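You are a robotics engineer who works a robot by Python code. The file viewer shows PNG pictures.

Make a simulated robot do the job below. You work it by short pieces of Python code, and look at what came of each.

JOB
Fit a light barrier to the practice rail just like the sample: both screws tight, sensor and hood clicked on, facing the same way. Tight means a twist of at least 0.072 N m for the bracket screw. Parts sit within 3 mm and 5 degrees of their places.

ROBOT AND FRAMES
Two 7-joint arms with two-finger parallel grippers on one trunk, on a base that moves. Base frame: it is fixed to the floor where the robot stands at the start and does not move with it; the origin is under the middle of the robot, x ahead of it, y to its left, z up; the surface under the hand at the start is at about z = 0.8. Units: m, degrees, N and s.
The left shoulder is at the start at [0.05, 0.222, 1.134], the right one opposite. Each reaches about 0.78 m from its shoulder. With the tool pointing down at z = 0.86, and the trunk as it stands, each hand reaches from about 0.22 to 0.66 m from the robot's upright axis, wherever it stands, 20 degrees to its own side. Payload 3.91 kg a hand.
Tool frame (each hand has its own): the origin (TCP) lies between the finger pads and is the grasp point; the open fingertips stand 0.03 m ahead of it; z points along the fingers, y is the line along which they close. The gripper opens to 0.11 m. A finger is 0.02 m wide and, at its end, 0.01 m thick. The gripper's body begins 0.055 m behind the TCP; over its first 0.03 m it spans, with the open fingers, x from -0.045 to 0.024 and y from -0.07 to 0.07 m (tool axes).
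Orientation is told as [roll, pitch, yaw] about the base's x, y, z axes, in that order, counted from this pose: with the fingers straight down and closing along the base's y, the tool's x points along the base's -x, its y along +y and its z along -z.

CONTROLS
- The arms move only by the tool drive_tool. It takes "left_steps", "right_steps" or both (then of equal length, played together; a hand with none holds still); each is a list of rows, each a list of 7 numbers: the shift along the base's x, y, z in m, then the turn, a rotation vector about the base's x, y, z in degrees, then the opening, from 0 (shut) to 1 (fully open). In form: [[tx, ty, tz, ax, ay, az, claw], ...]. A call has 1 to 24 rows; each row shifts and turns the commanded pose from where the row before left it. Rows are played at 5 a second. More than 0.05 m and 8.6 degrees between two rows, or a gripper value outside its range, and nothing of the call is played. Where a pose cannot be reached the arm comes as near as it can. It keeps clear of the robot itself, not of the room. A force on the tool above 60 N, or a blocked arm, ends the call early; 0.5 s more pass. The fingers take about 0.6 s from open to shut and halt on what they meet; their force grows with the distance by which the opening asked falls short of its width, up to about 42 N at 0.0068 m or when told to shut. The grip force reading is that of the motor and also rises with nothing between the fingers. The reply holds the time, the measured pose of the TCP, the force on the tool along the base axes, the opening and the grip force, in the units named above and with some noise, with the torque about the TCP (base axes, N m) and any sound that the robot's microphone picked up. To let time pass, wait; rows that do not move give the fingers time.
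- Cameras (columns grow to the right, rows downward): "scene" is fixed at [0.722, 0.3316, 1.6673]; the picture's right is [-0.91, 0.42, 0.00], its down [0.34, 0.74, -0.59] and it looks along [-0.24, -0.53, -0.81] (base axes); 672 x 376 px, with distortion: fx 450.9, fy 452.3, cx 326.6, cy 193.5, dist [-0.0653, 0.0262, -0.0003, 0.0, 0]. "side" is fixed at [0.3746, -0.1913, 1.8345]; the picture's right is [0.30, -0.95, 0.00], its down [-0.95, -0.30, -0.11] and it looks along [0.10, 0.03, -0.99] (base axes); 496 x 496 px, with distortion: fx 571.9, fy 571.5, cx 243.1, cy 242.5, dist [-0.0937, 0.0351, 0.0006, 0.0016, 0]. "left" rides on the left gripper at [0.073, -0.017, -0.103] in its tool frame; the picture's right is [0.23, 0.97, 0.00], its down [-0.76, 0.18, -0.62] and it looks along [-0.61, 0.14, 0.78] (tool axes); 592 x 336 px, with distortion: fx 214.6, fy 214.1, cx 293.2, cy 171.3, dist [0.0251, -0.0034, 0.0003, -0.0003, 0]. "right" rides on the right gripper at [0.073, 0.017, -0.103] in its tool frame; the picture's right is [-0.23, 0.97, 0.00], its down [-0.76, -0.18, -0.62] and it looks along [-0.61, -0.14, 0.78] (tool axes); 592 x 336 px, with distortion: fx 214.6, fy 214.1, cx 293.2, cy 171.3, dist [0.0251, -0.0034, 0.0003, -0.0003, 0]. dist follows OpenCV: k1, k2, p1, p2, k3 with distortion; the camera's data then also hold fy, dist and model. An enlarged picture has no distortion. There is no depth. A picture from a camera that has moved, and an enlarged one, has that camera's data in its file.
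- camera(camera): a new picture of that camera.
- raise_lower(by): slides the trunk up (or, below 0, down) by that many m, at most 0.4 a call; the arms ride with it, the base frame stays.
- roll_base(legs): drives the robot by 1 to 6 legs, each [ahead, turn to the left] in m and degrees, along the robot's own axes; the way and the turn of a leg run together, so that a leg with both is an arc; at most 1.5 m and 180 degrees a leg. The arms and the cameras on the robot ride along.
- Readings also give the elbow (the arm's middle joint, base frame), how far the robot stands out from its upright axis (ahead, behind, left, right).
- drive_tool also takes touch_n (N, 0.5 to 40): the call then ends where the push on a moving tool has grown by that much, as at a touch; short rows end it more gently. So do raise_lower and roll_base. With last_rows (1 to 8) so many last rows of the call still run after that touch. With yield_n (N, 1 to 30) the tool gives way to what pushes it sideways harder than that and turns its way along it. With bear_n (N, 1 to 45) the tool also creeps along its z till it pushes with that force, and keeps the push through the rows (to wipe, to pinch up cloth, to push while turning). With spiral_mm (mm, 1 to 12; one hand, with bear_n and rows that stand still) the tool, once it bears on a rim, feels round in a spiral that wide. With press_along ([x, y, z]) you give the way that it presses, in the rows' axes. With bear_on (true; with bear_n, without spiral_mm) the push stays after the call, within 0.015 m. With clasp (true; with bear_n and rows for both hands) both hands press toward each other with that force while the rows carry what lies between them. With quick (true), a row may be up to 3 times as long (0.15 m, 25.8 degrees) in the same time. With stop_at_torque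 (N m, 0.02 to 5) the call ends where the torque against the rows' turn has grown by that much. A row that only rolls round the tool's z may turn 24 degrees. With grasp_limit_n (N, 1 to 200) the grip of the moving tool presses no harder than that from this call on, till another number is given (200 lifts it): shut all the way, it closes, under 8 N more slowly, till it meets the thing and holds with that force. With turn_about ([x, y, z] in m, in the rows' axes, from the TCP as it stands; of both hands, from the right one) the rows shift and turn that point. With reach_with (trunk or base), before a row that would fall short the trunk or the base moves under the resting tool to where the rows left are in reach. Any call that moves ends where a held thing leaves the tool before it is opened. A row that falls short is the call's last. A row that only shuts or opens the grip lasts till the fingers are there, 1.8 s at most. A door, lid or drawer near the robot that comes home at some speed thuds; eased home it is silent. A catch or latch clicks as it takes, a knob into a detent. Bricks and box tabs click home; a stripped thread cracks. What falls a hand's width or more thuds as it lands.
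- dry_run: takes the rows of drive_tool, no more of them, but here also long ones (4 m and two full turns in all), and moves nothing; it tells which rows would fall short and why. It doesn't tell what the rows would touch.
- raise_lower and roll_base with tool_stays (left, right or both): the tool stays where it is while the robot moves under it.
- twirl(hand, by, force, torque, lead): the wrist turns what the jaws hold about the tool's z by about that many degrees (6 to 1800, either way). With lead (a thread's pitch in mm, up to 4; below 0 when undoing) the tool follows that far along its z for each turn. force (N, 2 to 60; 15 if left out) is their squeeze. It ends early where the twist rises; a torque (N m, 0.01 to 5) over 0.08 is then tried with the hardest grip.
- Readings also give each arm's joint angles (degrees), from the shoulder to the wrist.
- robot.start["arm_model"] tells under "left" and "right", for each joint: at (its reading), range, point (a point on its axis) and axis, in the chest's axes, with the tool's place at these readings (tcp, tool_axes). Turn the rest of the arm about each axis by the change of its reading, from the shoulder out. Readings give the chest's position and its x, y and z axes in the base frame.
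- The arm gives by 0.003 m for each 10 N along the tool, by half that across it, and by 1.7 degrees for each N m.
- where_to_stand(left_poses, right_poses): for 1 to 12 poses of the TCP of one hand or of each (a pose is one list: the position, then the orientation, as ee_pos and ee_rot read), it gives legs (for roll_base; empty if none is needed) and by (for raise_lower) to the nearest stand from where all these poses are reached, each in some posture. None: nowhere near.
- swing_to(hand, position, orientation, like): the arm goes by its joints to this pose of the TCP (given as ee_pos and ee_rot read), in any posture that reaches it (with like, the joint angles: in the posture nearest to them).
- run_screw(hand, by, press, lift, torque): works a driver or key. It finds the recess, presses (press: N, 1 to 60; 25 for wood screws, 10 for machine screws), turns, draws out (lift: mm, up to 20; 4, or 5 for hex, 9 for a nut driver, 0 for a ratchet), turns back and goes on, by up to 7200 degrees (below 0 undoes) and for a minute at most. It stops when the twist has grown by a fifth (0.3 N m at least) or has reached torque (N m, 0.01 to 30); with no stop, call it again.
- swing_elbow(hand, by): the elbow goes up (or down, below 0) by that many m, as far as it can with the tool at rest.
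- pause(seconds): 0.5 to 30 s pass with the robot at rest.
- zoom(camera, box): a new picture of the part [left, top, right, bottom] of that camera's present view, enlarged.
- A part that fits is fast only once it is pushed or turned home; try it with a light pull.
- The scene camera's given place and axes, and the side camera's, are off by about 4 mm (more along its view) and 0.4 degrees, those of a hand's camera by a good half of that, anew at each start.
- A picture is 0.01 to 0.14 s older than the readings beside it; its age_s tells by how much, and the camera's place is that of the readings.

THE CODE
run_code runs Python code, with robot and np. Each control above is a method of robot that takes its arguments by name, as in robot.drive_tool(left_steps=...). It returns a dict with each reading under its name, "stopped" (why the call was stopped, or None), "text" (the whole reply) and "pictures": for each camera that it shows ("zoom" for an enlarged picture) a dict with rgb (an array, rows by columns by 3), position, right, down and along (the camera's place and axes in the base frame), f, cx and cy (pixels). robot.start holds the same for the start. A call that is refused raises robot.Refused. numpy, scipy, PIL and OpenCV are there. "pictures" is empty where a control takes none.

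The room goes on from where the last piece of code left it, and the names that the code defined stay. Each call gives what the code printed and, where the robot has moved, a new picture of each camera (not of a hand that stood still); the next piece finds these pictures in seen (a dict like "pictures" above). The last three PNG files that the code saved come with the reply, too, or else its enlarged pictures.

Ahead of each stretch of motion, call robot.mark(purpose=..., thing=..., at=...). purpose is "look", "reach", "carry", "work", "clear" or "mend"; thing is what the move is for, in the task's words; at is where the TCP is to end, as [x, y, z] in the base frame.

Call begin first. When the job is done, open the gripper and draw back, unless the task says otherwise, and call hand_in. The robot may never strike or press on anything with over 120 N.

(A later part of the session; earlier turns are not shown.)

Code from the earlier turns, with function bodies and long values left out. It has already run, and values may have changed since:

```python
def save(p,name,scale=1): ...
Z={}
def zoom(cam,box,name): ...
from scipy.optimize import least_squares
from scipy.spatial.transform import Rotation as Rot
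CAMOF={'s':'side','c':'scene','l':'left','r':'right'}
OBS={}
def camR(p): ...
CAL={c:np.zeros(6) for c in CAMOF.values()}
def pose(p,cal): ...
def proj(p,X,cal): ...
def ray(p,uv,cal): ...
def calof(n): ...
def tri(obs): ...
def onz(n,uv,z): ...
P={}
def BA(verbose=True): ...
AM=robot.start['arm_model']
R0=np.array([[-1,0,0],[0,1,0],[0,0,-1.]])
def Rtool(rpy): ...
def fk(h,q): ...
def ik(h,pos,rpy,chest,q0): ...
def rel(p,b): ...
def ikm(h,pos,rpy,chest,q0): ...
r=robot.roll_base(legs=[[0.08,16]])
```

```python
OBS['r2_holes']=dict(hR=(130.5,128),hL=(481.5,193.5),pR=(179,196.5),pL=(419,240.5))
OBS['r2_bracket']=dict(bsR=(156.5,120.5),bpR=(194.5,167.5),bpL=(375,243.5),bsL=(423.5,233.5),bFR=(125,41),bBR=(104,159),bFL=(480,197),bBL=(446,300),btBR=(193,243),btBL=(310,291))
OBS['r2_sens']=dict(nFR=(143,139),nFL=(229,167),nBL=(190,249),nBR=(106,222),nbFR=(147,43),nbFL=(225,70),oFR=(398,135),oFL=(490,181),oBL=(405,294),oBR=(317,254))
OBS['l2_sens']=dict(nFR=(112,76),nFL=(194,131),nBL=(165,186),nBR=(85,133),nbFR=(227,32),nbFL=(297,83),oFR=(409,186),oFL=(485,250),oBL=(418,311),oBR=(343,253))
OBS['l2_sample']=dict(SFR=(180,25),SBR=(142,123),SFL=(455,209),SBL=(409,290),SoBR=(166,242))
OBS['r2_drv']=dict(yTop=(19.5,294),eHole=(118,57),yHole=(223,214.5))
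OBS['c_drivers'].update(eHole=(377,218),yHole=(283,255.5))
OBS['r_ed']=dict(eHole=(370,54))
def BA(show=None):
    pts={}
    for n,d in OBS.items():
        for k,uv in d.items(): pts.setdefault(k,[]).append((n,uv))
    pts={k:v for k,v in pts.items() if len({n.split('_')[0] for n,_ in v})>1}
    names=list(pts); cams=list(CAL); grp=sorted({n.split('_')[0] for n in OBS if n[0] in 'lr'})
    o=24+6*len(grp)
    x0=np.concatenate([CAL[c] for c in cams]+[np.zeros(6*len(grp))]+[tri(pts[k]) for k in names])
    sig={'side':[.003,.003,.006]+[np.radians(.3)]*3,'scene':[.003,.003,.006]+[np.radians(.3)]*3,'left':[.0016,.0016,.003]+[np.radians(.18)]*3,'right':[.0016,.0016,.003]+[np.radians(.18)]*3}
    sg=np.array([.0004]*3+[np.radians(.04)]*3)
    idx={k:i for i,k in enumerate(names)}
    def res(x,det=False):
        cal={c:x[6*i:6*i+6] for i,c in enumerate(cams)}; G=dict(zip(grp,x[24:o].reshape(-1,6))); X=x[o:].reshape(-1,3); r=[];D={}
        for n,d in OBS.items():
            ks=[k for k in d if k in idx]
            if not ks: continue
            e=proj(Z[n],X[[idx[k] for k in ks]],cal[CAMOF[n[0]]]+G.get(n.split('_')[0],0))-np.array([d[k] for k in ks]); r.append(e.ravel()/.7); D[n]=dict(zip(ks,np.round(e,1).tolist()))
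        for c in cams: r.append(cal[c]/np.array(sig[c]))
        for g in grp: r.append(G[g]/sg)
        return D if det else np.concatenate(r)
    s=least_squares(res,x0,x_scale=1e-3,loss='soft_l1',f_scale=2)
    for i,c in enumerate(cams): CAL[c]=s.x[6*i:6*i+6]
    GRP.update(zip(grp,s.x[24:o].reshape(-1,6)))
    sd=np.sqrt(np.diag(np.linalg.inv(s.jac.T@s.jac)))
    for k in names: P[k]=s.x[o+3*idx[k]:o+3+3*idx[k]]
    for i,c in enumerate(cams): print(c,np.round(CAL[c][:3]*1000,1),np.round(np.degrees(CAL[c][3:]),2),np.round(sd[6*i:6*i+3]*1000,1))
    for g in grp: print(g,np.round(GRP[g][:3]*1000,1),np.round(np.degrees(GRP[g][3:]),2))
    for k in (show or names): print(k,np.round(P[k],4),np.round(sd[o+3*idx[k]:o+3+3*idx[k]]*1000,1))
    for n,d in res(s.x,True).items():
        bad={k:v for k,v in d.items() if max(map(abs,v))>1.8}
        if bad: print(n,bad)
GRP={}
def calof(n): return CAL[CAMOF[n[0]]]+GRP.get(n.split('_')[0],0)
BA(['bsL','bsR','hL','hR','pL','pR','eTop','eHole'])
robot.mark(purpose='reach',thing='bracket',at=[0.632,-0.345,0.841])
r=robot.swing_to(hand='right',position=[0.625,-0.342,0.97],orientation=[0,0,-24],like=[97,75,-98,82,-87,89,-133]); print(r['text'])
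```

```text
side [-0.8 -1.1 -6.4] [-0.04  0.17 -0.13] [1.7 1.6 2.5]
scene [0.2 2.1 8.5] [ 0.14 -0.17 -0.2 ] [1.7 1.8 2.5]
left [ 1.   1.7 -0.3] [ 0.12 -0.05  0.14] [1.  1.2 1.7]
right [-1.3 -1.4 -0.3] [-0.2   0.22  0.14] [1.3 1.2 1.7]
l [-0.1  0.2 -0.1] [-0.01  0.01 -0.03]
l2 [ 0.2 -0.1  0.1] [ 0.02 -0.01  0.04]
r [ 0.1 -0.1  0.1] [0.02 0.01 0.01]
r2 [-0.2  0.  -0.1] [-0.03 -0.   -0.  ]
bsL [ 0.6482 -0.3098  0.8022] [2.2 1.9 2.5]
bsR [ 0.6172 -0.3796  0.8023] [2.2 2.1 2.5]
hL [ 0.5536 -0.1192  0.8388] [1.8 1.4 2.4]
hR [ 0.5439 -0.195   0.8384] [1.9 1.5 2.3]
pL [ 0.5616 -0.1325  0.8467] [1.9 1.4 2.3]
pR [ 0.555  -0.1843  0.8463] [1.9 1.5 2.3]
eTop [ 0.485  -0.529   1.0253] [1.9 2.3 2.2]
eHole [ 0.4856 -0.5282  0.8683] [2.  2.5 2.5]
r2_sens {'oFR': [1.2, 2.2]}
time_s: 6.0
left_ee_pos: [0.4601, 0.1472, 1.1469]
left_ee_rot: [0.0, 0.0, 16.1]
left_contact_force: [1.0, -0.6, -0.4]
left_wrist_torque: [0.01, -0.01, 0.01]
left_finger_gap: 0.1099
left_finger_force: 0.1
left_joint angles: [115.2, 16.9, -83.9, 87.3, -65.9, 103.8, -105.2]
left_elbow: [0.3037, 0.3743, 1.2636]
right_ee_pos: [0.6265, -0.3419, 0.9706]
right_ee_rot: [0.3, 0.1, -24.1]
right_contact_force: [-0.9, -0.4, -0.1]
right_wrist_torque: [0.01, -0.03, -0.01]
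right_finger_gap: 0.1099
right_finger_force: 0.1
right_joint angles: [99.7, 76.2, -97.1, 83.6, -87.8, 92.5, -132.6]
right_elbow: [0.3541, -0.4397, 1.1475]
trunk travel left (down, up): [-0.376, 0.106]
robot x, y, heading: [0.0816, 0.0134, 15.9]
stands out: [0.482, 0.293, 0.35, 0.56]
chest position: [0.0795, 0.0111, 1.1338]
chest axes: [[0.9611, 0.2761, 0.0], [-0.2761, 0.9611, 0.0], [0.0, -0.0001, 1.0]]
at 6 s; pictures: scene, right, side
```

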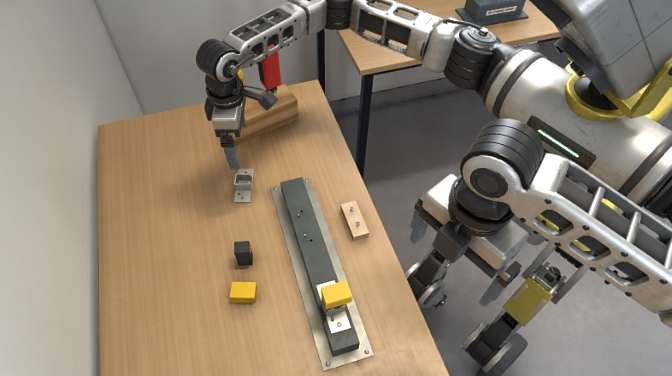

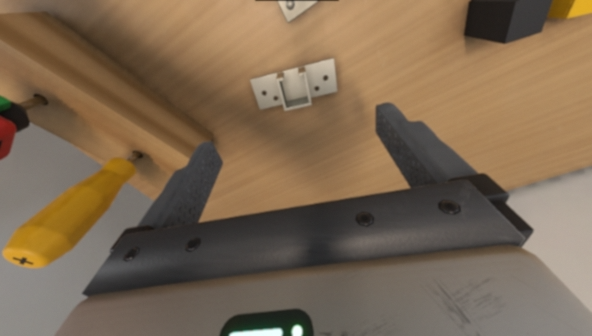

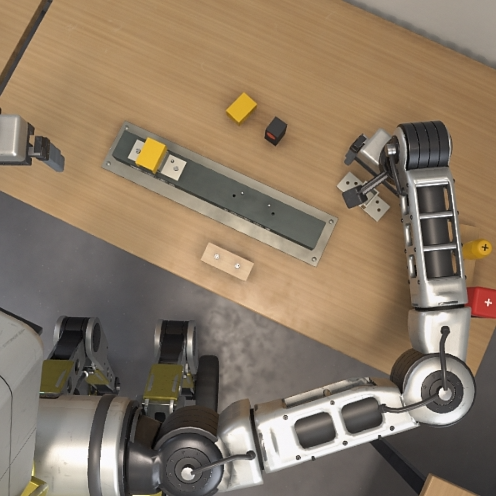

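```python
zoom('right',[240,52,350,116],'r3_bracket')
zoom('right',[0,80,200,280],'r3_drv')
zoom('right',[450,0,592,80],'r3_sens')
def predict(n,keys):
    return {k:tuple(np.round(proj(Z[n],P[k],calof(n)),1).tolist()) for k in keys}
print(predict('r3_bracket',OBS['r2_bracket']))
print(predict('r3_drv',['yTop','eHole','yHole']))
print(predict('r3_sens',['nBL','nBR','nFR']))
```

```text
r3_bracket (335, 592, 3) {'position': array([ 0.5662, -0.2961,  1.0732]), 'right': array([0.6047, 0.7964, 0.0024]), 'down': array([ 0.6226, -0.4746,  0.6222]), 'along': array([ 0.4966, -0.3748, -0.783 ]), 'f': 1131.1, 'cx': 286.5, 'cy': 625.8, 'age_s': 0.123}
r3_drv (335, 592, 3) {'position': array([ 0.5662, -0.2961,  1.0732]), 'right': array([0.6047, 0.7964, 0.0024]), 'down': array([ 0.6226, -0.4746,  0.6222]), 'along': array([ 0.4966, -0.3748, -0.783 ]), 'f': 361.7, 'cx': 504.8, 'cy': 152.9, 'age_s': 0.123}
r3_sens (335, 592, 3) {'position': array([ 0.5662, -0.2961,  1.0732]), 'right': array([0.6047, 0.7964, 0.0024]), 'down': array([ 0.6226, -0.4746,  0.6222]), 'along': array([ 0.4966, -0.3748, -0.783 ]), 'f': 904.8, 'cx': -636.2, 'cy': 707.9, 'age_s': 0.123}
{'bsR': (134.0, 218.5), 'bpR': (193.9, 245.4), 'bpL': (408.1, 194.8), 'bsL': (453.7, 140.6), 'bFR': (60.2, 149.7), 'bBR': (112.6, 302.0), 'bFL': (495.0, 39.4), 'bBL': (513.4, 208.8), 'btBR': (240.2, 310.5), 'btBL': (380.7, 278.0)}
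{'yTop': (67.0, 299.7), 'eHole': (95.5, 36.8), 'yHole': (247.1, 125.8)}
{'nBL': (363.7, 146.4), 'nBR': (222.0, 190.8), 'nFR': (262.0, 22.7)}
at 6 s; pictures: r3_bracket.png, r3_drv.png, r3_sens.png
```

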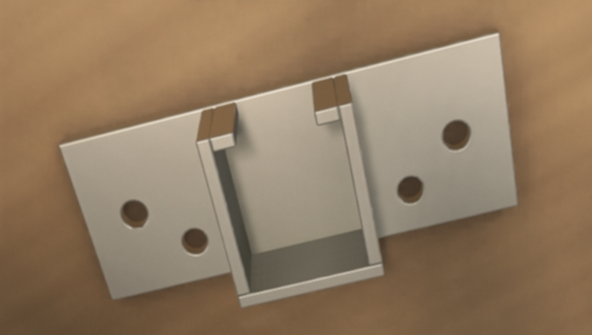

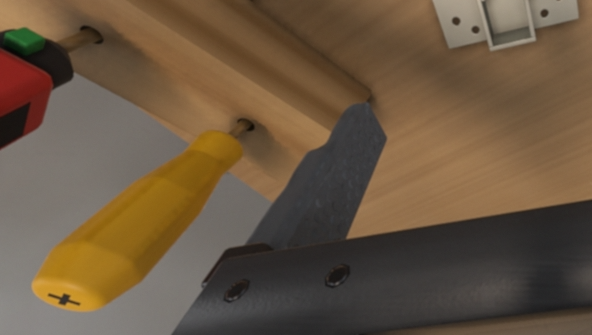

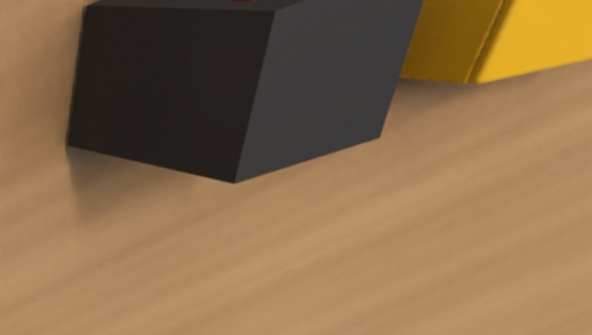

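```python
OBS['r3_bracket']=dict(bsR=(134.5,213.5),bpR=(194.7,241),bpL=(410.5,189.3),bsL=(456.3,134.7),bFR=(60,144.5),bBR=(112.5,299),bFL=(498.5,33),bBL=(516.5,204.5),btBR=(241,307),btBL=(383.5,274))
OBS['r3_drv']=dict(yTop=(64,299.5),eHole=(92,35),yHole=(245,124.5))
OBS['r3_sens']=dict(nBL=(381,137),nBR=(235,183),nFR=(275,11),oBR=(478,84))
BA()
def yaw_of(R_,L_):
    d=L_-R_; return np.degrees(np.arctan2(-d[0],d[1]))
print(yaw_of(P['bsR'],P['bsL']),yaw_of(P['bFR'],P['bFL']),(P['bsR']+P['bsL'])/2,np.linalg.norm(P['bsR']-P['bsL']))
print(yaw_of(P['hR'],P['hL']),(P['hR']+P['hL'])/2,np.linalg.norm(P['hR']-P['hL']))
```

```text
side [-1.9 -0.6 -4.3] [ 0.03  0.18 -0.17] [1.5 1.4 1.9]
scene [ 1.7  1.5 10.3] [ 0.13 -0.24 -0.19] [1.5 1.7 1.9]
left [ 1.1  1.9 -0.5] [ 0.05 -0.06  0.09] [0.9 1.2 1.5]
right [ 0.  -1.4 -0.3] [-0.3   0.21  0.11] [0.8 1.1 1.4]
l [-0.   0.3  0. ] [-0.02  0.02 -0.03]
l2 [ 0.1 -0.2 -0. ] [ 0.02 -0.02  0.04]
r [ 0.4 -0.  -0. ] [0.02 0.04 0.02]
r2 [-0.3  0.  -0.3] [-0.03  0.   -0.01]
r3 [-0.  -0.1  0.3] [-0.   -0.03 -0.  ]
bsL [ 0.6478 -0.308   0.8048] [1.  0.9 1.8]
bpL [ 0.6517 -0.3229  0.8047] [1.1 0.9 1.8]
bpR [ 0.6305 -0.3704  0.8048] [1.  0.9 1.9]
bsR [ 0.617  -0.3775  0.8048] [1.  0.9 1.9]
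bFL [ 0.6357 -0.2899  0.8042] [1.  0.9 1.8]
bBL [ 0.6699 -0.305   0.8038] [1.1 0.9 1.8]
bBR [ 0.6293 -0.3957  0.8045] [1.  0.9 1.9]
bFR [ 0.5953 -0.3804  0.8046] [1.  0.9 1.8]
btBL [ 0.6556 -0.3353  0.8283] [1.  0.9 1.8]
btBR [ 0.6424 -0.365   0.8286] [1.  0.9 1.8]
hL [ 0.5535 -0.1183  0.841 ] [1.  0.9 1.8]
hR [ 0.5439 -0.1938  0.8407] [0.9 0.8 1.8]
pL [ 0.5615 -0.1315  0.8489] [1.  0.9 1.8]
pR [ 0.5549 -0.1831  0.8485] [0.9 0.8 1.8]
scL [ 0.4422 -0.1225  0.8302] [0.9 0.8 1.8]
scR [ 0.4371 -0.162   0.8303] [0.9 0.8 1.8]
kBL [ 0.4631 -0.0999  0.8194] [0.9 0.9 1.8]
kFL [ 0.4276 -0.0955  0.8194] [0.9 0.9 1.8]
kBR [ 0.4516 -0.1889  0.8196] [0.9 0.8 1.8]
kFR [ 0.4163 -0.1844  0.8197] [0.9 0.8 1.8]
nBL [ 0.7099 -0.1455  0.8586] [1.1 0.9 1.8]
nBR [ 0.7015 -0.17    0.8585] [1.1 0.9 1.8]
nFR [ 0.6733 -0.1605  0.8585] [1.1 0.9 1.8]
nFL [ 0.6815 -0.136   0.8586] [1.1 0.9 1.8]
nbFL [ 0.6817 -0.136   0.8021] [1.1 1.  1.8]
nbFR [ 0.6736 -0.1604  0.8021] [1.1 0.9 1.8]
oBL [ 0.7473 -0.0741  0.8254] [1.2 1.  1.8]
oBR [ 0.7331 -0.1042  0.8254] [1.1 1.  1.8]
oFR [ 0.6894 -0.0834  0.8251] [1.1 1.  1.8]
oFL [ 0.7033 -0.0535  0.8254] [1.1 1.  1.8]
SoBL [0.593  0.0461 0.9063] [1.1 1.  1.7]
SoBR [0.5889 0.0133 0.9056] [1.  0.9 1.7]
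SoFR [0.5411 0.0193 0.9056] [1.  0.9 1.7]
SoFL [0.5454 0.0522 0.9056] [1.  1.  1.7]
SsR [ 0.5682 -0.0057  0.8471] [1.1 1.  1.8]
SsL [0.5775 0.0699 0.8482] [1.1 1.  1.8]
SBR [ 0.585  -0.0194  0.8449] [1.  0.9 1.8]
SFR [ 0.548  -0.0148  0.8444] [1.  0.9 1.8]
SBL [0.5975 0.0793 0.8453] [1.1 1.  1.8]
SFL [0.5605 0.084  0.8445] [1.1 1.  1.8]
eTop [ 0.4852 -0.5265  1.0267] [1.  1.  1.9]
yTop [ 0.5675 -0.5124  0.9972] [1.  0.9 1.8]
wBL [ 0.6183 -0.4734  0.8698] [1.1 1.  2.1]
wFL [ 0.4294 -0.4977  0.8686] [1.  1.  2.2]
wFR [ 0.4378 -0.5666  0.8697] [1.  1.1 2.2]
wBR [ 0.6273 -0.5442  0.8683] [1.1 1.1 2.2]
eHole [ 0.4859 -0.5255  0.8705] [1.  1.  1.9]
yHole [ 0.5701 -0.5162  0.8702] [1.  1.5 2.2]
r2_sens {'oFR': [1.4, 2.2]}
-23.930619013070142 -24.033383011987848 [ 0.6324 -0.3427  0.8048] 0.0760002455763657
-7.251995435961129 [ 0.5487 -0.156   0.8409] 0.07606263348997946
at 6 s; pictures: none, as the robot has not moved
```

```python
LAST=r
def brief(r):
    print('t',r['time_s'],'pos',r['right_ee_pos'],'rot',r['right_ee_rot'],'F',r['right_contact_force'],'T',r['right_wrist_torque'],'gap',r['right_finger_gap'],'grip',r['right_finger_force'],'q',r['right_joint angles'],'stopped',r['stopped'])
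    known=('time_s','left_','right_ee','right_contact_force:','right_wrist','right_finger','right_joint','right_elbow','trunk','robot x','stands','chest')
    for l in r['text'].split('\n'):
        if not l.startswith(known): print('  >',l)
def rows_to(way,rpy,gap,p0=None,rpy0=None,gap0=None,step=0.035,astep=7.5,nmin=2,turn=(0,1)):
    p0=np.array(LAST['right_ee_pos'] if p0 is None else p0,float); rpy0=np.array(LAST['right_ee_rot'] if rpy0 is None else rpy0,float)
    W=np.vstack([p0,np.atleast_2d(way)]).astype(float)
    for _ in range(3 if len(W)>2 else 0):   # round the corners
        N=[W[0]]
        for i in range(1,len(W)-1):
            a,b=W[i-1]-W[i],W[i+1]-W[i]
            d=min(np.linalg.norm(a),np.linalg.norm(b))*.28
            N+= [W[i]+a/np.linalg.norm(a)*d,W[i]+b/np.linalg.norm(b)*d]
        W=np.array(N+[W[-1]])
    S=np.r_[0,np.cumsum(np.linalg.norm(np.diff(W,axis=0),axis=1))]
    rpy=np.array(rpy,float)
    for n in range(nmin,100):
        v=np.minimum(np.minimum(np.arange(n)+.7,n-np.arange(n)-.5),2.2); u=np.r_[0,np.cumsum(v)]/v.sum()
        X=np.stack([np.interp(u*S[-1],S,W[:,k]) for k in range(3)],1)
        w=np.clip((u-turn[0])/(turn[1]-turn[0]),0,1)
        Rs=Rot.from_euler('xyz',rpy0+np.outer(w,rpy-rpy0),degrees=True)
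        dR=np.degrees((Rs[1:]*Rs[:-1].inv()).as_rotvec()); dX=np.diff(X,axis=0)
        if np.linalg.norm(dX,axis=1).max()<=step and np.linalg.norm(dR,axis=1).max()<=astep: break
    g=np.full(n,gap) if gap0 is None else gap0+(gap-gap0)*np.clip(u[1:]*1.6,0,1)
    return [[float(x) for x in (*dX[i],*dR[i],min(1,max(0,g[i]/0.11)))] for i in range(n)]
def drive(rows,**kw):
    global LAST
    for i in range(0,len(rows),24):
        LAST=robot.drive_tool(right_steps=rows[i:i+24],**kw); brief(LAST)
        if LAST['stopped']: break
    return LAST
rows=rows_to([0.6324,-0.3428,0.8438],[0,0,-24],0.055,p0=[0.625,-0.342,0.97],rpy0=[0,0,-24],gap0=0.11,step=0.03)
print(len(rows),robot.dry_run(right_steps=rows)['text'])
drive(rows)
zoom('right',[190,70,410,195],'r4_bracket')
print(predict('r4_bracket',OBS['r2_bracket']))
```

```text
7 every row is in reach
t 7.9 pos [0.6326, -0.3417, 0.8444] rot [0.2, 0.1, -24.2] F [0.1, -0.8, -0.8] T [-0.04, 0.02, 0.0] gap 0.0561 grip 0.1 q [83.8, 72.3, -101.1, 77.9, -88.1, 73.0, -134.3] stopped None
  > right joints allow a turn about the tool's z of: [300.0, -30.0]
r4_bracket (335, 592, 3) {'position': array([ 0.5731, -0.2971,  0.9478]), 'right': array([0.6055, 0.7958, 0.001 ]), 'down': array([ 0.6235, -0.4753,  0.6208]), 'along': array([ 0.4945, -0.3752, -0.784 ]), 'f': 575.1, 'cx': 277.9, 'cy': 270.8, 'age_s': 0.118}
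{'bsR': (144.0, 191.5), 'bpR': (194.6, 210.5), 'bpL': (371.8, 174.0), 'bsL': (412.1, 133.9), 'bFR': (77.8, 141.2), 'bBR': (131.0, 249.5), 'bFL': (452.8, 54.5), 'bBL': (458.4, 183.5), 'btBR': (230.2, 278.8), 'btBL': (350.7, 255.5)}
at 8 s; pictures: scene, right, side, r4_bracket.png
```

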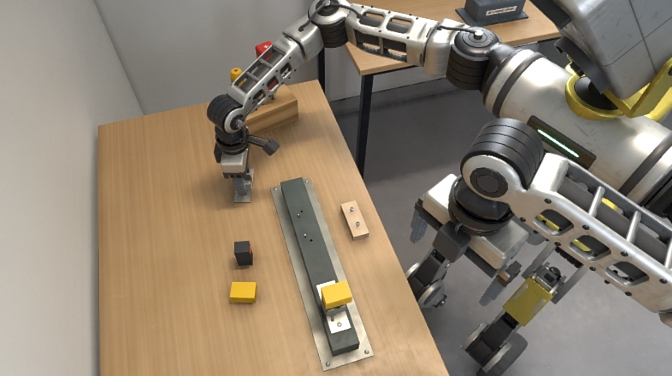

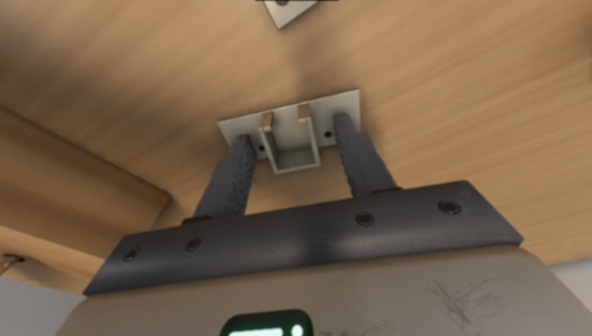

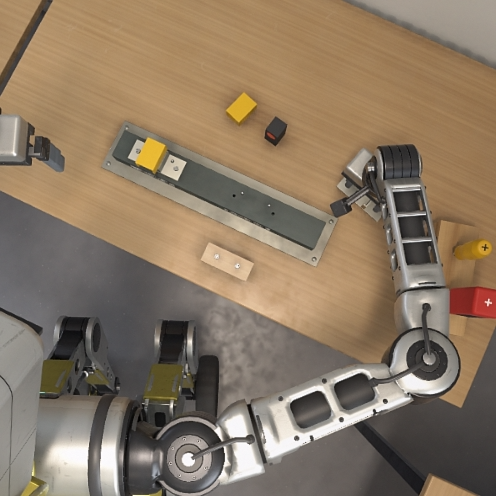

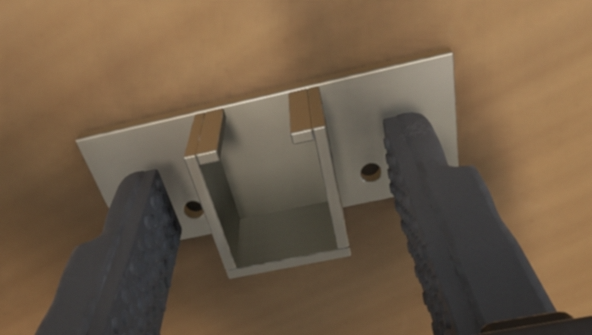

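```python
OBS['r4_bracket']=dict(bpL=(371.3,172.3),bFR=(76,140),bFL=(452,52.5),btBR=(229.5,278),btBL=(350.5,254.5),btFR=(184.5,157),btFL=(324.5,126))
OBS['r3_bracket'].update(btFR=(196,141.5),btFL=(351.5,103))
OBS['r2_bracket'].update(btFR=(219,129.5),btFL=(340,180.5))
BA(['bsL','bsR','bFR','bFL','btBR','btBL','btFR','btFL','hL','hR','pL','pR'])
drive([[0,0,0,0,0,0,0]],grasp_limit_n=30)
zoom('right',[190,70,410,195],'r5_bracket')
```

```text
side [-1.8 -0.7 -3.9] [ 0.01  0.16 -0.17] [1.5 1.4 1.8]
scene [ 1.7  1.4 10.7] [ 0.13 -0.22 -0.21] [1.5 1.7 1.8]
left [ 1.1  1.9 -0.6] [ 0.07 -0.05  0.1 ] [0.9 1.2 1.5]
right [ 0.1 -1.4 -0.4] [-0.28  0.21  0.11] [0.8 1.1 1.4]
l [-0.   0.4  0. ] [-0.02  0.02 -0.03]
l2 [ 0.1 -0.2 -0.1] [ 0.03 -0.02  0.04]
r [ 0.4 -0.   0. ] [0.01 0.04 0.01]
r2 [-0.3  0.  -0.3] [-0.02  0.   -0.01]
r3 [-0.2 -0.2  0.1] [ 0.   -0.04 -0.01]
r4 [0.1 0.1 0.1] [-0.01  0.    0.01]
bsL [ 0.6474 -0.3078  0.805 ] [0.9 0.8 1.7]
bsR [ 0.6166 -0.3772  0.8051] [0.9 0.8 1.8]
bFR [ 0.5949 -0.3802  0.8049] [0.9 0.8 1.7]
bFL [ 0.6352 -0.2897  0.8045] [0.9 0.8 1.7]
btBR [ 0.642  -0.3647  0.8289] [0.9 0.8 1.7]
btBL [ 0.6552 -0.335   0.8286] [0.9 0.8 1.7]
btFR [ 0.6089 -0.35    0.8283] [0.9 0.8 1.9]
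btFL [ 0.6222 -0.3204  0.8278] [0.9 0.8 1.9]
hL [ 0.5532 -0.1182  0.8413] [0.9 0.8 1.7]
hR [ 0.5436 -0.1936  0.841 ] [0.9 0.8 1.7]
pL [ 0.5611 -0.1314  0.8492] [0.9 0.8 1.7]
pR [ 0.5546 -0.183   0.8488] [0.9 0.8 1.7]
r2_sens {'oFR': [1.4, 2.2]}
t 9.0 pos [0.6334, -0.342, 0.8467] rot [0.0, 0.1, -24.2] F [0.4, 0.2, 1.8] T [-0.09, 0.02, 0.01] gap 0.0326 grip 19.3 q [83.9, 72.2, -101.1, 77.9, -88.2, 73.2, -134.3] stopped None
  > right_mean force: [-0.05, 0.06, 0.22]
  > right joints allow a turn about the tool's z of: [300.0, -30.0]
r5_bracket (335, 592, 3) {'position': array([ 0.574 , -0.2961,  0.9479]), 'right': array([ 0.6049,  0.7963, -0.0013]), 'down': array([ 0.6234, -0.4726,  0.6229]), 'along': array([ 0.4955, -0.3775, -0.7823]), 'f': 575.1, 'cx': 277.9, 'cy': 270.8, 'age_s': 0.123}
at 9 s; pictures: scene, right, side, r5_bracket.png
```

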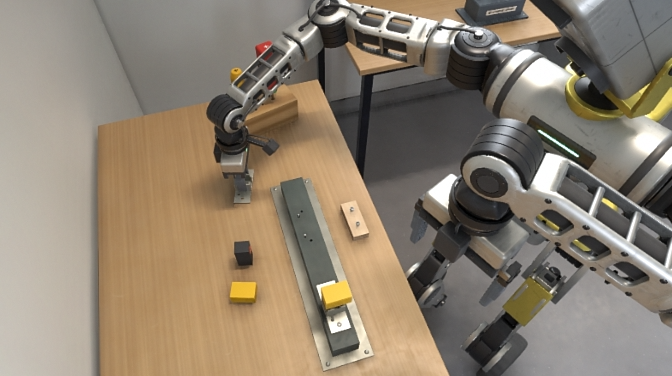

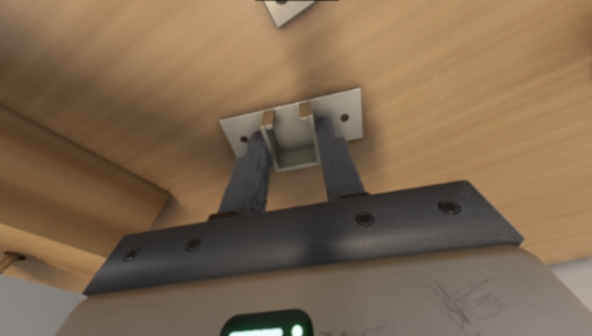

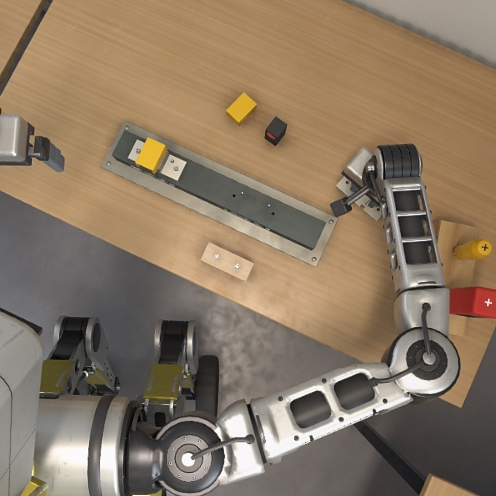

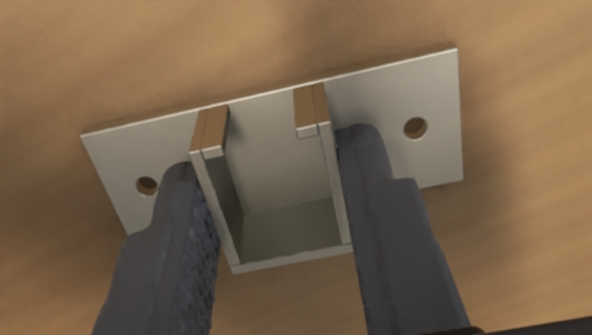

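```python
for i in range(4):
    c=robot.camera(camera='right'); print({k:v for k,v in c.items() if k in('time_s','right_ee_pos','right_ee_rot','right_finger_force','right_finger_gap')},c['pictures']['right']['position'])
print(c['text'])
def fkpose(r):
    p,R,_=fk('right',r['right_joint angles']); A=np.array(r['chest axes']).T
    return A@p+r['chest position'],Rot.from_matrix(A@R@R0.T).as_euler('xyz',degrees=True)
print(fkpose(LAST),LAST['chest position'],LAST['chest axes'],LAST['pictures'].keys())
print({k:v for k,v in LAST['pictures'].get('right',{}).items() if k!='rgb'})
```

```text
{} [ 0.574  -0.2961  0.9479]
{} [ 0.574  -0.2961  0.9479]
{} [ 0.574  -0.2961  0.9479]
{} [ 0.574  -0.2961  0.9479]
taken
(array([ 0.6332, -0.3418,  0.8451]), array([ -0.0529,   0.115 , -24.0554])) [0.0795, 0.0113, 1.1338] [[0.9611, 0.2761, 0.0], [-0.2761, 0.9611, -0.0001], [0.0, 0.0001, 1.0]] dict_keys([])
{}
at 9 s; pictures: none, as the robot has not moved
```

```python
CAMT=np.array([0.0735,0.0172,-0.1025])
RCT=Rtool([0,0,0]).T@np.eye(3)
_p=robot.start['pictures']['right']; RCT=np.array(AM['right']['tool_axes'])@camR(_p)   # camera axes in tool frame
def tcp_of(p):
    Rt=camR(p)@RCT.T; return np.array(p['position'])-Rt@CAMT,Rt
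def now():
    t,Rt=tcp_of(robot.camera(camera='right')['pictures']['right']); return t,Rot.from_matrix(Rt@R0.T).as_euler('xyz',degrees=True)
print(now())
robot.mark(purpose='carry',thing='bracket',at=[0.5485,-0.156,0.884])
rows=rows_to([[0.632,-0.342,0.935],[0.5485,-0.156,0.925],[0.5485,-0.156,0.899]],[0,0,-7.25],0,p0=[0.633,-0.342,0.845],rpy0=[0,0.1,-24.1],turn=(.15,.9),step=0.04)
print(len(rows),robot.dry_run(right_steps=rows)['text'])
drive(rows+[[0,0,0,0,0,0,0]])
print(now(),fkpose(LAST))
zoom('right',[170,50,430,197],'r6_bracket')
zoom('left',[40,0,160,68],'l3_bracket')
zoom('scene',[265,190,355,260],'c_b2')
```

```text
(array([ 0.634 , -0.3418,  0.8454]), array([ -0.0491,   0.0492, -24.0297]))
10 every row is in reach
t 11.5 pos [0.5474, -0.156, 0.8999] rot [-0.2, -0.2, -7.2] F [0.7, -0.2, -2.1] T [0.01, -0.01, -0.02] gap 0.0324 grip 24.9 q [90.6, 64.8, -99.6, 111.6, -93.4, 81.6, -109.6] stopped None
  > right joints allow a turn about the tool's z of: [280.0, -60.0]
(array([ 0.5489, -0.1565,  0.8996]), array([-0.1179, -0.1854, -7.1752])) (array([ 0.5484, -0.1561,  0.8991]), array([-0.1945, -0.2242, -7.3107]))
r6_bracket (335, 592, 3) {'position': array([ 0.4778, -0.13  ,  1.0018]), 'right': array([ 0.348 ,  0.9375, -0.0015]), 'down': array([ 0.7312, -0.2705,  0.6262]), 'along': array([ 0.5867, -0.219 , -0.7796]), 'f': 490.4, 'cx': 280.5, 'cy': 275.7, 'age_s': 0.118}
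l3_bracket (335, 592, 3) {'position': array([0.394 , 0.1101, 1.2484]), 'right': array([-0.4891,  0.8722, -0.0003]), 'down': array([0.6813, 0.3823, 0.6242]), 'along': array([ 0.5446,  0.3051, -0.7813]), 'f': 1060.4, 'cx': 1224.7, 'cy': 831.2, 'age_s': 0.128}
c_b2 (378, 672, 3) {'position': array([0.722 , 0.3316, 1.6673]), 'right': array([-0.9093,  0.4162,  0.    ]), 'down': array([ 0.3369,  0.7362, -0.587 ]), 'along': array([-0.2443, -0.5337, -0.8096]), 'f': 2432.0, 'cx': 425.8, 'cy': 18.9, 'age_s': 0.117}
at 12 s; pictures: scene, right, side, r6_bracket.png, l3_bracket.png, c_b2.png
```

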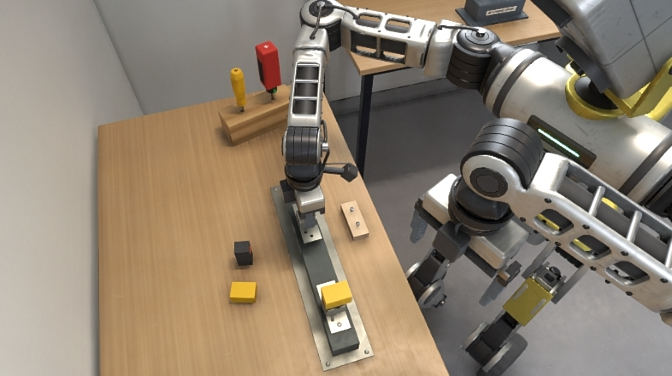

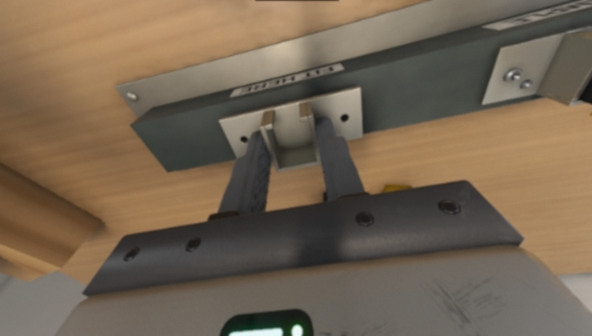

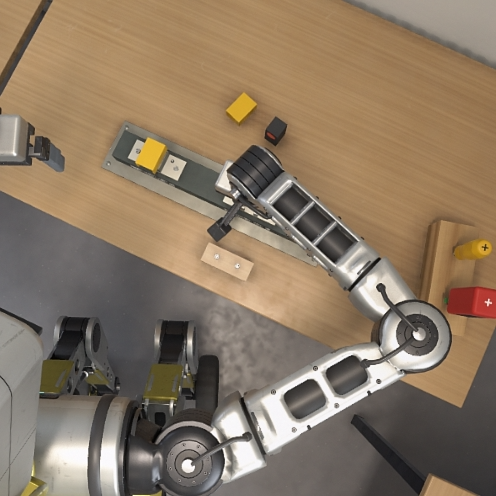

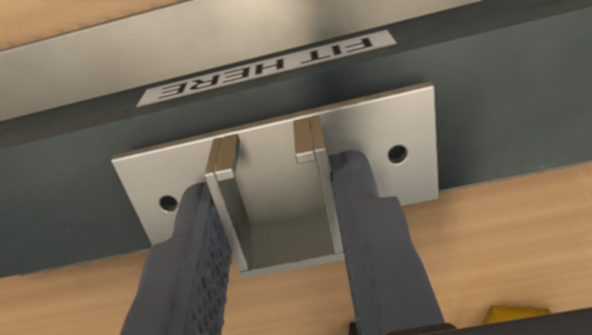

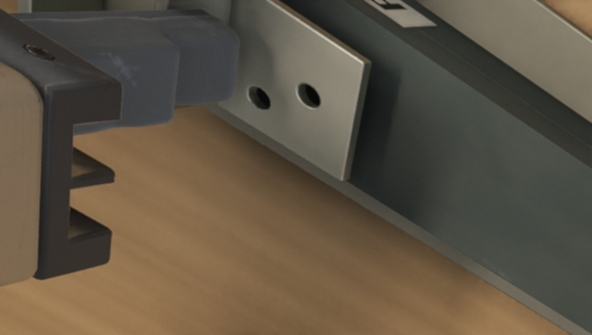

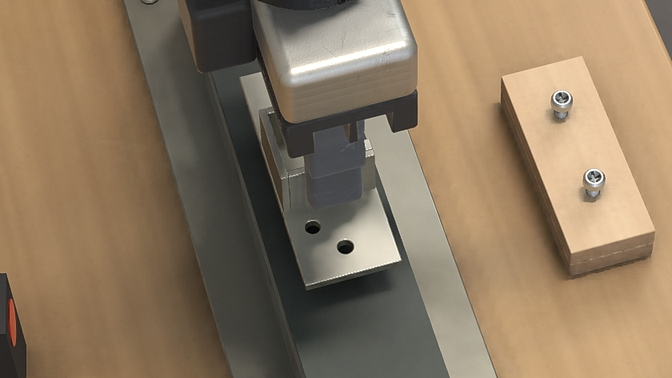

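```python
OBS['r6_bracket']=dict(labBL=(387,30),labTL=(396,44),labBR=(147,88),labTR=(136,106),HsL=(397.8,154),HsR=(168.5,203.5),HFL=(433.5,85.5),HBL=(438.5,198),HFR=(111.5,159.5))
OBS['l3_bracket']=dict(labTL=(404,27),labBL=(437,25),HsL=(308.5,95),HpL=(259,98),HFL=(364,63),HBL=(343,180))
OBS['c_b2']=dict(HsL=(345.5,246.5),HpL=(312.5,227),HFL=(401.5,260.5),HBL=(305,287))
OBS['r2_holes'].update(labTL=(539,59),labBL=(532,39)); OBS['r_holes'].update(labTR=(107,85),labBR=(94,55))
OBS['l_holes'].update(labTR=(179,73),labBR=(210,52),labTL=(534,192),labBL=(552,166))
OBS['s_holes'].update(labTL=(58,268),labTR=(341,399))
BA(['HsL','HpL','HFL','HBL','hL','hR','pL','pR'])
hr=onz('r6_bracket',(168.5,203.5),P['HsL'][2]); print('HsR',hr,np.linalg.norm(hr-P['HsL']),yaw_of(hr,P['HsL']),yaw_of(P['hR'],P['hL']))
print(P['hL']-P['HsL'],P['hR']-hr,P['pL']-P['HpL'])
zoom('right',[470,0,592,120],'r6_sample')
```

```text
side [-2.  -0.9 -4. ] [ 0.02  0.18 -0.14] [1.5 1.3 1.8]
scene [ 1.6  1.7 10.5] [ 0.14 -0.23 -0.16] [1.5 1.6 1.8]
left [ 1.4  2.1 -0.3] [ 0.07 -0.08  0.12] [0.9 1.2 1.5]
right [ 0.3 -1.3 -0.4] [-0.3   0.19  0.12] [0.8 1.1 1.4]
l [-0.1  0.5  0. ] [-0.03  0.01 -0.04]
l2 [-0.1 -0.1 -0.1] [ 0.02 -0.03  0.03]
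l3 [ 0.3 -0.2 -0. ] [0.01 0.01 0.02]
r [ 0.4 -0.   0.1] [0.02 0.04 0.02]
r2 [-0.4  0.  -0.2] [-0.03  0.   -0.02]
r3 [-0.2 -0.1  0.2] [ 0.   -0.04 -0.  ]
r4 [0.1 0.2 0.2] [-0.01  0.    0.01]
r6 [ 0.1 -0.1 -0.3] [ 0.01  0.   -0.  ]
HsL [ 0.552  -0.1177  0.8593] [0.9 0.8 1.7]
HpL [ 0.5601 -0.1308  0.8595] [0.9 0.9 1.8]
HFL [ 0.5351 -0.1037  0.8587] [0.9 0.8 1.7]
HBL [ 0.5725 -0.1083  0.8585] [0.9 0.8 1.7]
hL [ 0.5536 -0.1182  0.8412] [0.9 0.8 1.7]
hR [ 0.5439 -0.1936  0.8409] [0.8 0.8 1.7]
pL [ 0.5615 -0.1314  0.8491] [0.9 0.8 1.7]
pR [ 0.5549 -0.1829  0.8487] [0.9 0.8 1.7]
r2_sens {'oFR': [1.4, 2.3]}
HsR [ 0.5427 -0.193   0.8593] 0.07581986655010824 -6.996304244918986 -7.276259270796016
[ 0.0016 -0.0005 -0.0181] [ 0.0012 -0.0006 -0.0184] [ 0.0014 -0.0006 -0.0103]
r6_sample (335, 592, 3) {'position': array([ 0.4778, -0.13  ,  1.0018]), 'right': array([ 0.348 ,  0.9375, -0.0015]), 'down': array([ 0.7312, -0.2705,  0.6262]), 'along': array([ 0.5867, -0.219 , -0.7796]), 'f': 609.7, 'cx': -259.1, 'cy': 476.0, 'age_s': 0.118}
at 12 s; pictures: r6_sample.png
```

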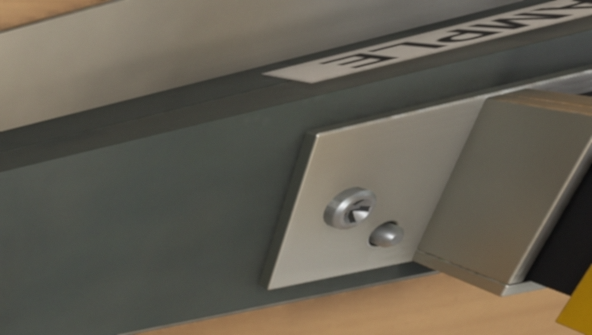

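```python
rows=[[0.0014,-0.00055,-0.004,0,0,-0.2,0]]+[[0,0,-0.003,0,0,0,0]]*2+[[0,0,-0.002,0,0,0,0]]*4
drive(rows,touch_n=6)
print(now(),fkpose(LAST))
zoom('right',[170,50,430,197],'r7_bracket')
zoom('left',[60,0,150,51],'l4_bracket')
zoom('scene',[275,205,345,250],'c_b3')
```

```text
t 13.5 pos [0.5495, -0.1564, 0.8846] rot [-0.1, -0.2, -7.2] F [0.3, -0.3, -0.1] T [-0.05, 0.04, -0.01] gap 0.0324 grip 24.3 q [88.9, 64.5, -100.1, 110.7, -94.6, 79.7, -110.1] stopped stopped in row 7 (right hand): the force on the tool changed by as much as was asked; the commanded pose now lies on the row's line, as far along as the tool got
  > right joints allow a turn about the tool's z of: [280.0, -60.0]
  > stopped in row 7 (right hand): the force on the tool changed by as much as was asked; the commanded pose now lies on the row's line, as far along as the tool got
(array([ 0.5496, -0.1566,  0.8866]), array([ 0.0137, -0.1382, -7.2278])) (array([ 0.5502, -0.1566,  0.8857]), array([ 0.0435, -0.2106, -7.1942]))
r7_bracket (335, 592, 3) {'position': array([ 0.4786, -0.1303,  0.9889]), 'right': array([0.3489, 0.9372, 0.0006]), 'down': array([ 0.7313, -0.2726,  0.6252]), 'along': array([ 0.5861, -0.2177, -0.7805]), 'f': 490.4, 'cx': 280.5, 'cy': 275.7, 'age_s': 0.117}
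l4_bracket (335, 592, 3) {'position': array([0.3939, 0.1101, 1.2484]), 'right': array([-0.4893,  0.8721, -0.0004]), 'down': array([0.6813, 0.3825, 0.6241]), 'along': array([ 0.5444,  0.3051, -0.7814]), 'f': 1413.8, 'cx': 1503.5, 'cy': 1107.2, 'age_s': 0.127}
c_b3 (378, 672, 3) {'position': array([0.722 , 0.3316, 1.6673]), 'right': array([-0.9093,  0.4162,  0.    ]), 'down': array([ 0.3369,  0.7362, -0.587 ]), 'along': array([-0.2443, -0.5337, -0.8096]), 'f': 3782.6, 'cx': 475.7, 'cy': -95.9, 'age_s': 0.116}
at 14 s; pictures: scene, right, side, r7_bracket.png, l4_bracket.png, c_b3.png
```

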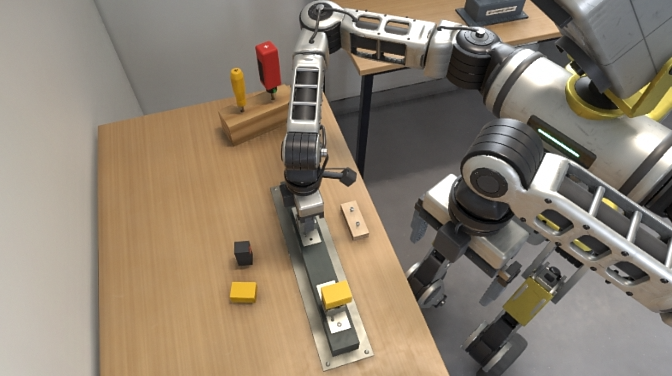

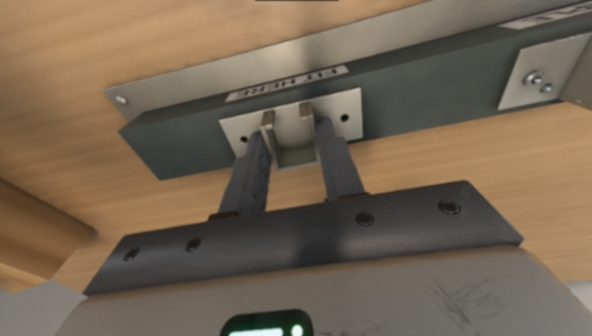

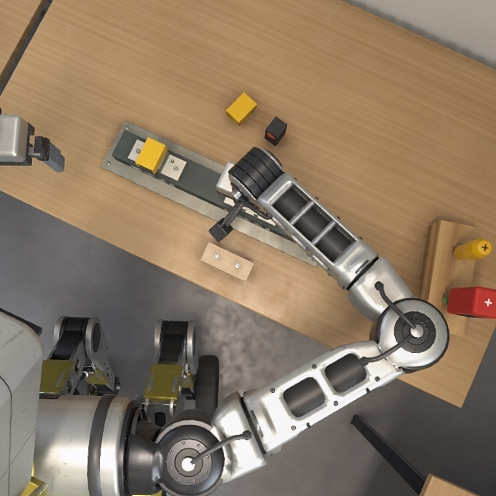

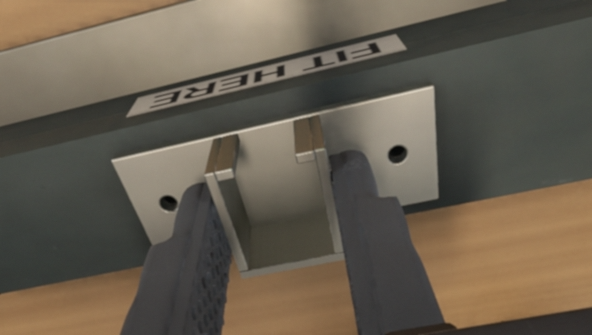

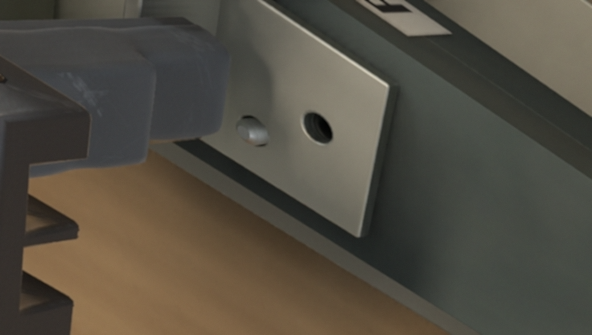

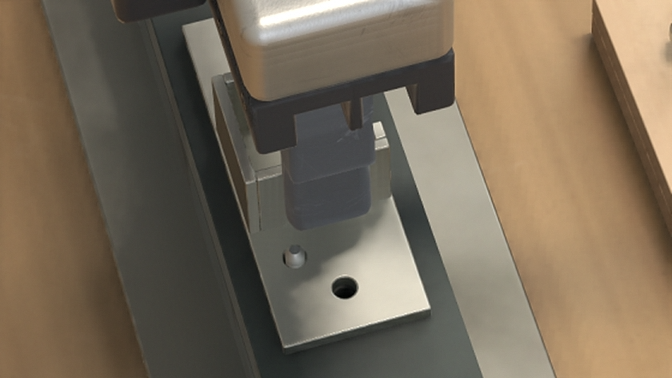

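```python
rows=rows_to([[0.550,-0.1566,0.97],[0.51,-0.38,1.08],[0.4853,-0.5262,1.075]],[0,0,-83],0.068,p0=[0.550,-0.1566,0.8845],rpy0=[0,-0.15,-7.2],gap0=0.045,turn=(.12,.95),step=0.048,astep=8.3)
print(len(rows),robot.dry_run(right_steps=rows+[[0,0,-0.097,0,0,0,.6]])['text'])
robot.mark(purpose='clear',thing='bracket',at=[0.550,-0.1566,0.8845])
drive([[0,0,-0.0015,0,0,0,0],[0,0,0,0,0,0,0.045/0.11]])
print(now())
zoom('right',[170,50,430,197],'r8_bracket')
```

```text
14 every row is in reach
t 14.2 pos [0.549, -0.1562, 0.8848] rot [-0.1, -0.2, -7.2] F [0.7, -0.7, 0.2] T [0.04, 0.01, 0.02] gap 0.0443 grip 0.1 q [88.6, 64.5, -100.3, 110.5, -94.8, 79.5, -110.1] stopped None
  > right joints allow a turn about the tool's z of: [280.0, -60.0]
(array([ 0.5498, -0.1582,  0.8838]), array([-0.0624, -0.1522, -7.1084]))
r8_bracket (335, 592, 3) {'position': array([ 0.4787, -0.1319,  0.9861]), 'right': array([ 0.3469,  0.9379, -0.0007]), 'down': array([ 0.7318, -0.2703,  0.6256]), 'along': array([ 0.5866, -0.2175, -0.7801]), 'f': 490.4, 'cx': 280.5, 'cy': 275.7, 'age_s': 0.13}
at 14 s; pictures: scene, right, side, r8_bracket.png
```

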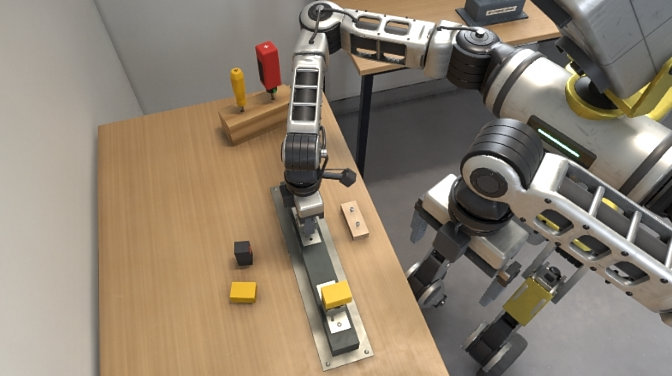

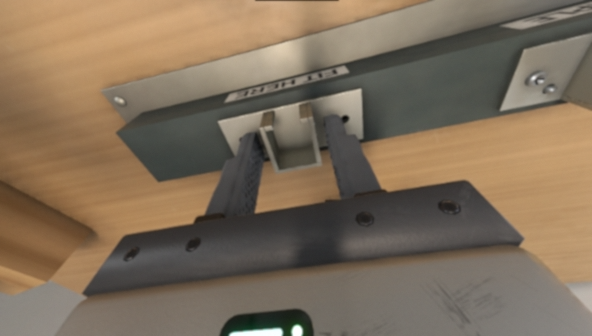

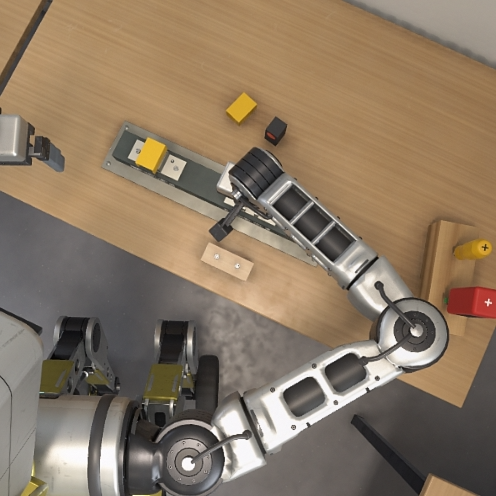

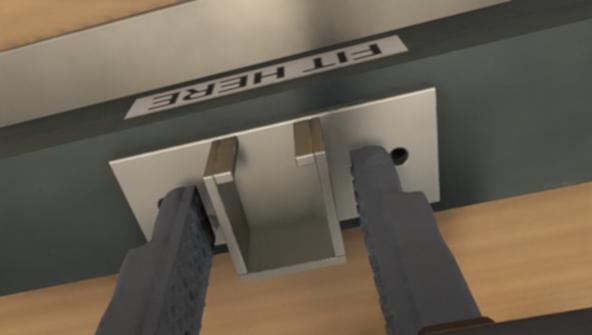

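```python
robot.mark(purpose='reach',thing='electric driver',at=[0.4853,-0.5262,0.978])
drive(rows)
print(now(),fkpose(LAST))
zoom('right',[170,30,430,200],'r9_drv')
zoom('side',[215,160,295,240],'s_br2')
zoom('scene',[265,195,345,250],'c_br2')
```

```text
t 17.5 pos [0.4833, -0.5286, 1.0733] rot [0.2, 0.1, -82.9] F [-0.4, -0.4, 0.1] T [0.0, 0.01, 0.02] gap 0.0663 grip 0.0 q [74.4, 104.8, -54.7, 82.1, -88.6, 110.4, -102.1] stopped None
  > right joints allow a turn about the tool's z of: [270.0, -70.0]
(array([ 0.4849, -0.5296,  1.0738]), array([  0.2151,   0.1261, -83.0008])) (array([ 0.4847, -0.529 ,  1.0729]), array([  0.1491,   0.0919, -83.0665]))
r9_drv (335, 592, 3) {'position': array([ 0.4927, -0.4548,  1.1765]), 'right': array([ 0.9942, -0.1079,  0.003 ]), 'down': array([-0.0863, -0.779 ,  0.621 ]), 'along': array([-0.0647, -0.6177, -0.7837]), 'f': 424.8, 'cx': 282.7, 'cy': 277.6, 'age_s': 0.101}
s_br2 (496, 496, 3) {'position': array([ 0.3746, -0.1913,  1.8345]), 'right': array([ 0.3042, -0.9526,  0.    ]), 'down': array([-0.947 , -0.3024, -0.108 ]), 'along': array([ 0.1029,  0.0329, -0.9941]), 'f': 3533.4, 'cx': 174.5, 'cy': 511.6, 'age_s': 0.108}
c_br2 (378, 672, 3) {'position': array([0.722 , 0.3316, 1.6673]), 'right': array([-0.9093,  0.4162,  0.    ]), 'down': array([ 0.3369,  0.7362, -0.587 ]), 'along': array([-0.2443, -0.5337, -0.8096]), 'f': 3097.0, 'cx': 484.9, 'cy': -10.1, 'age_s': 0.1}
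at 18 s; pictures: scene, right, side, r9_drv.png, s_br2.png, c_br2.png
```

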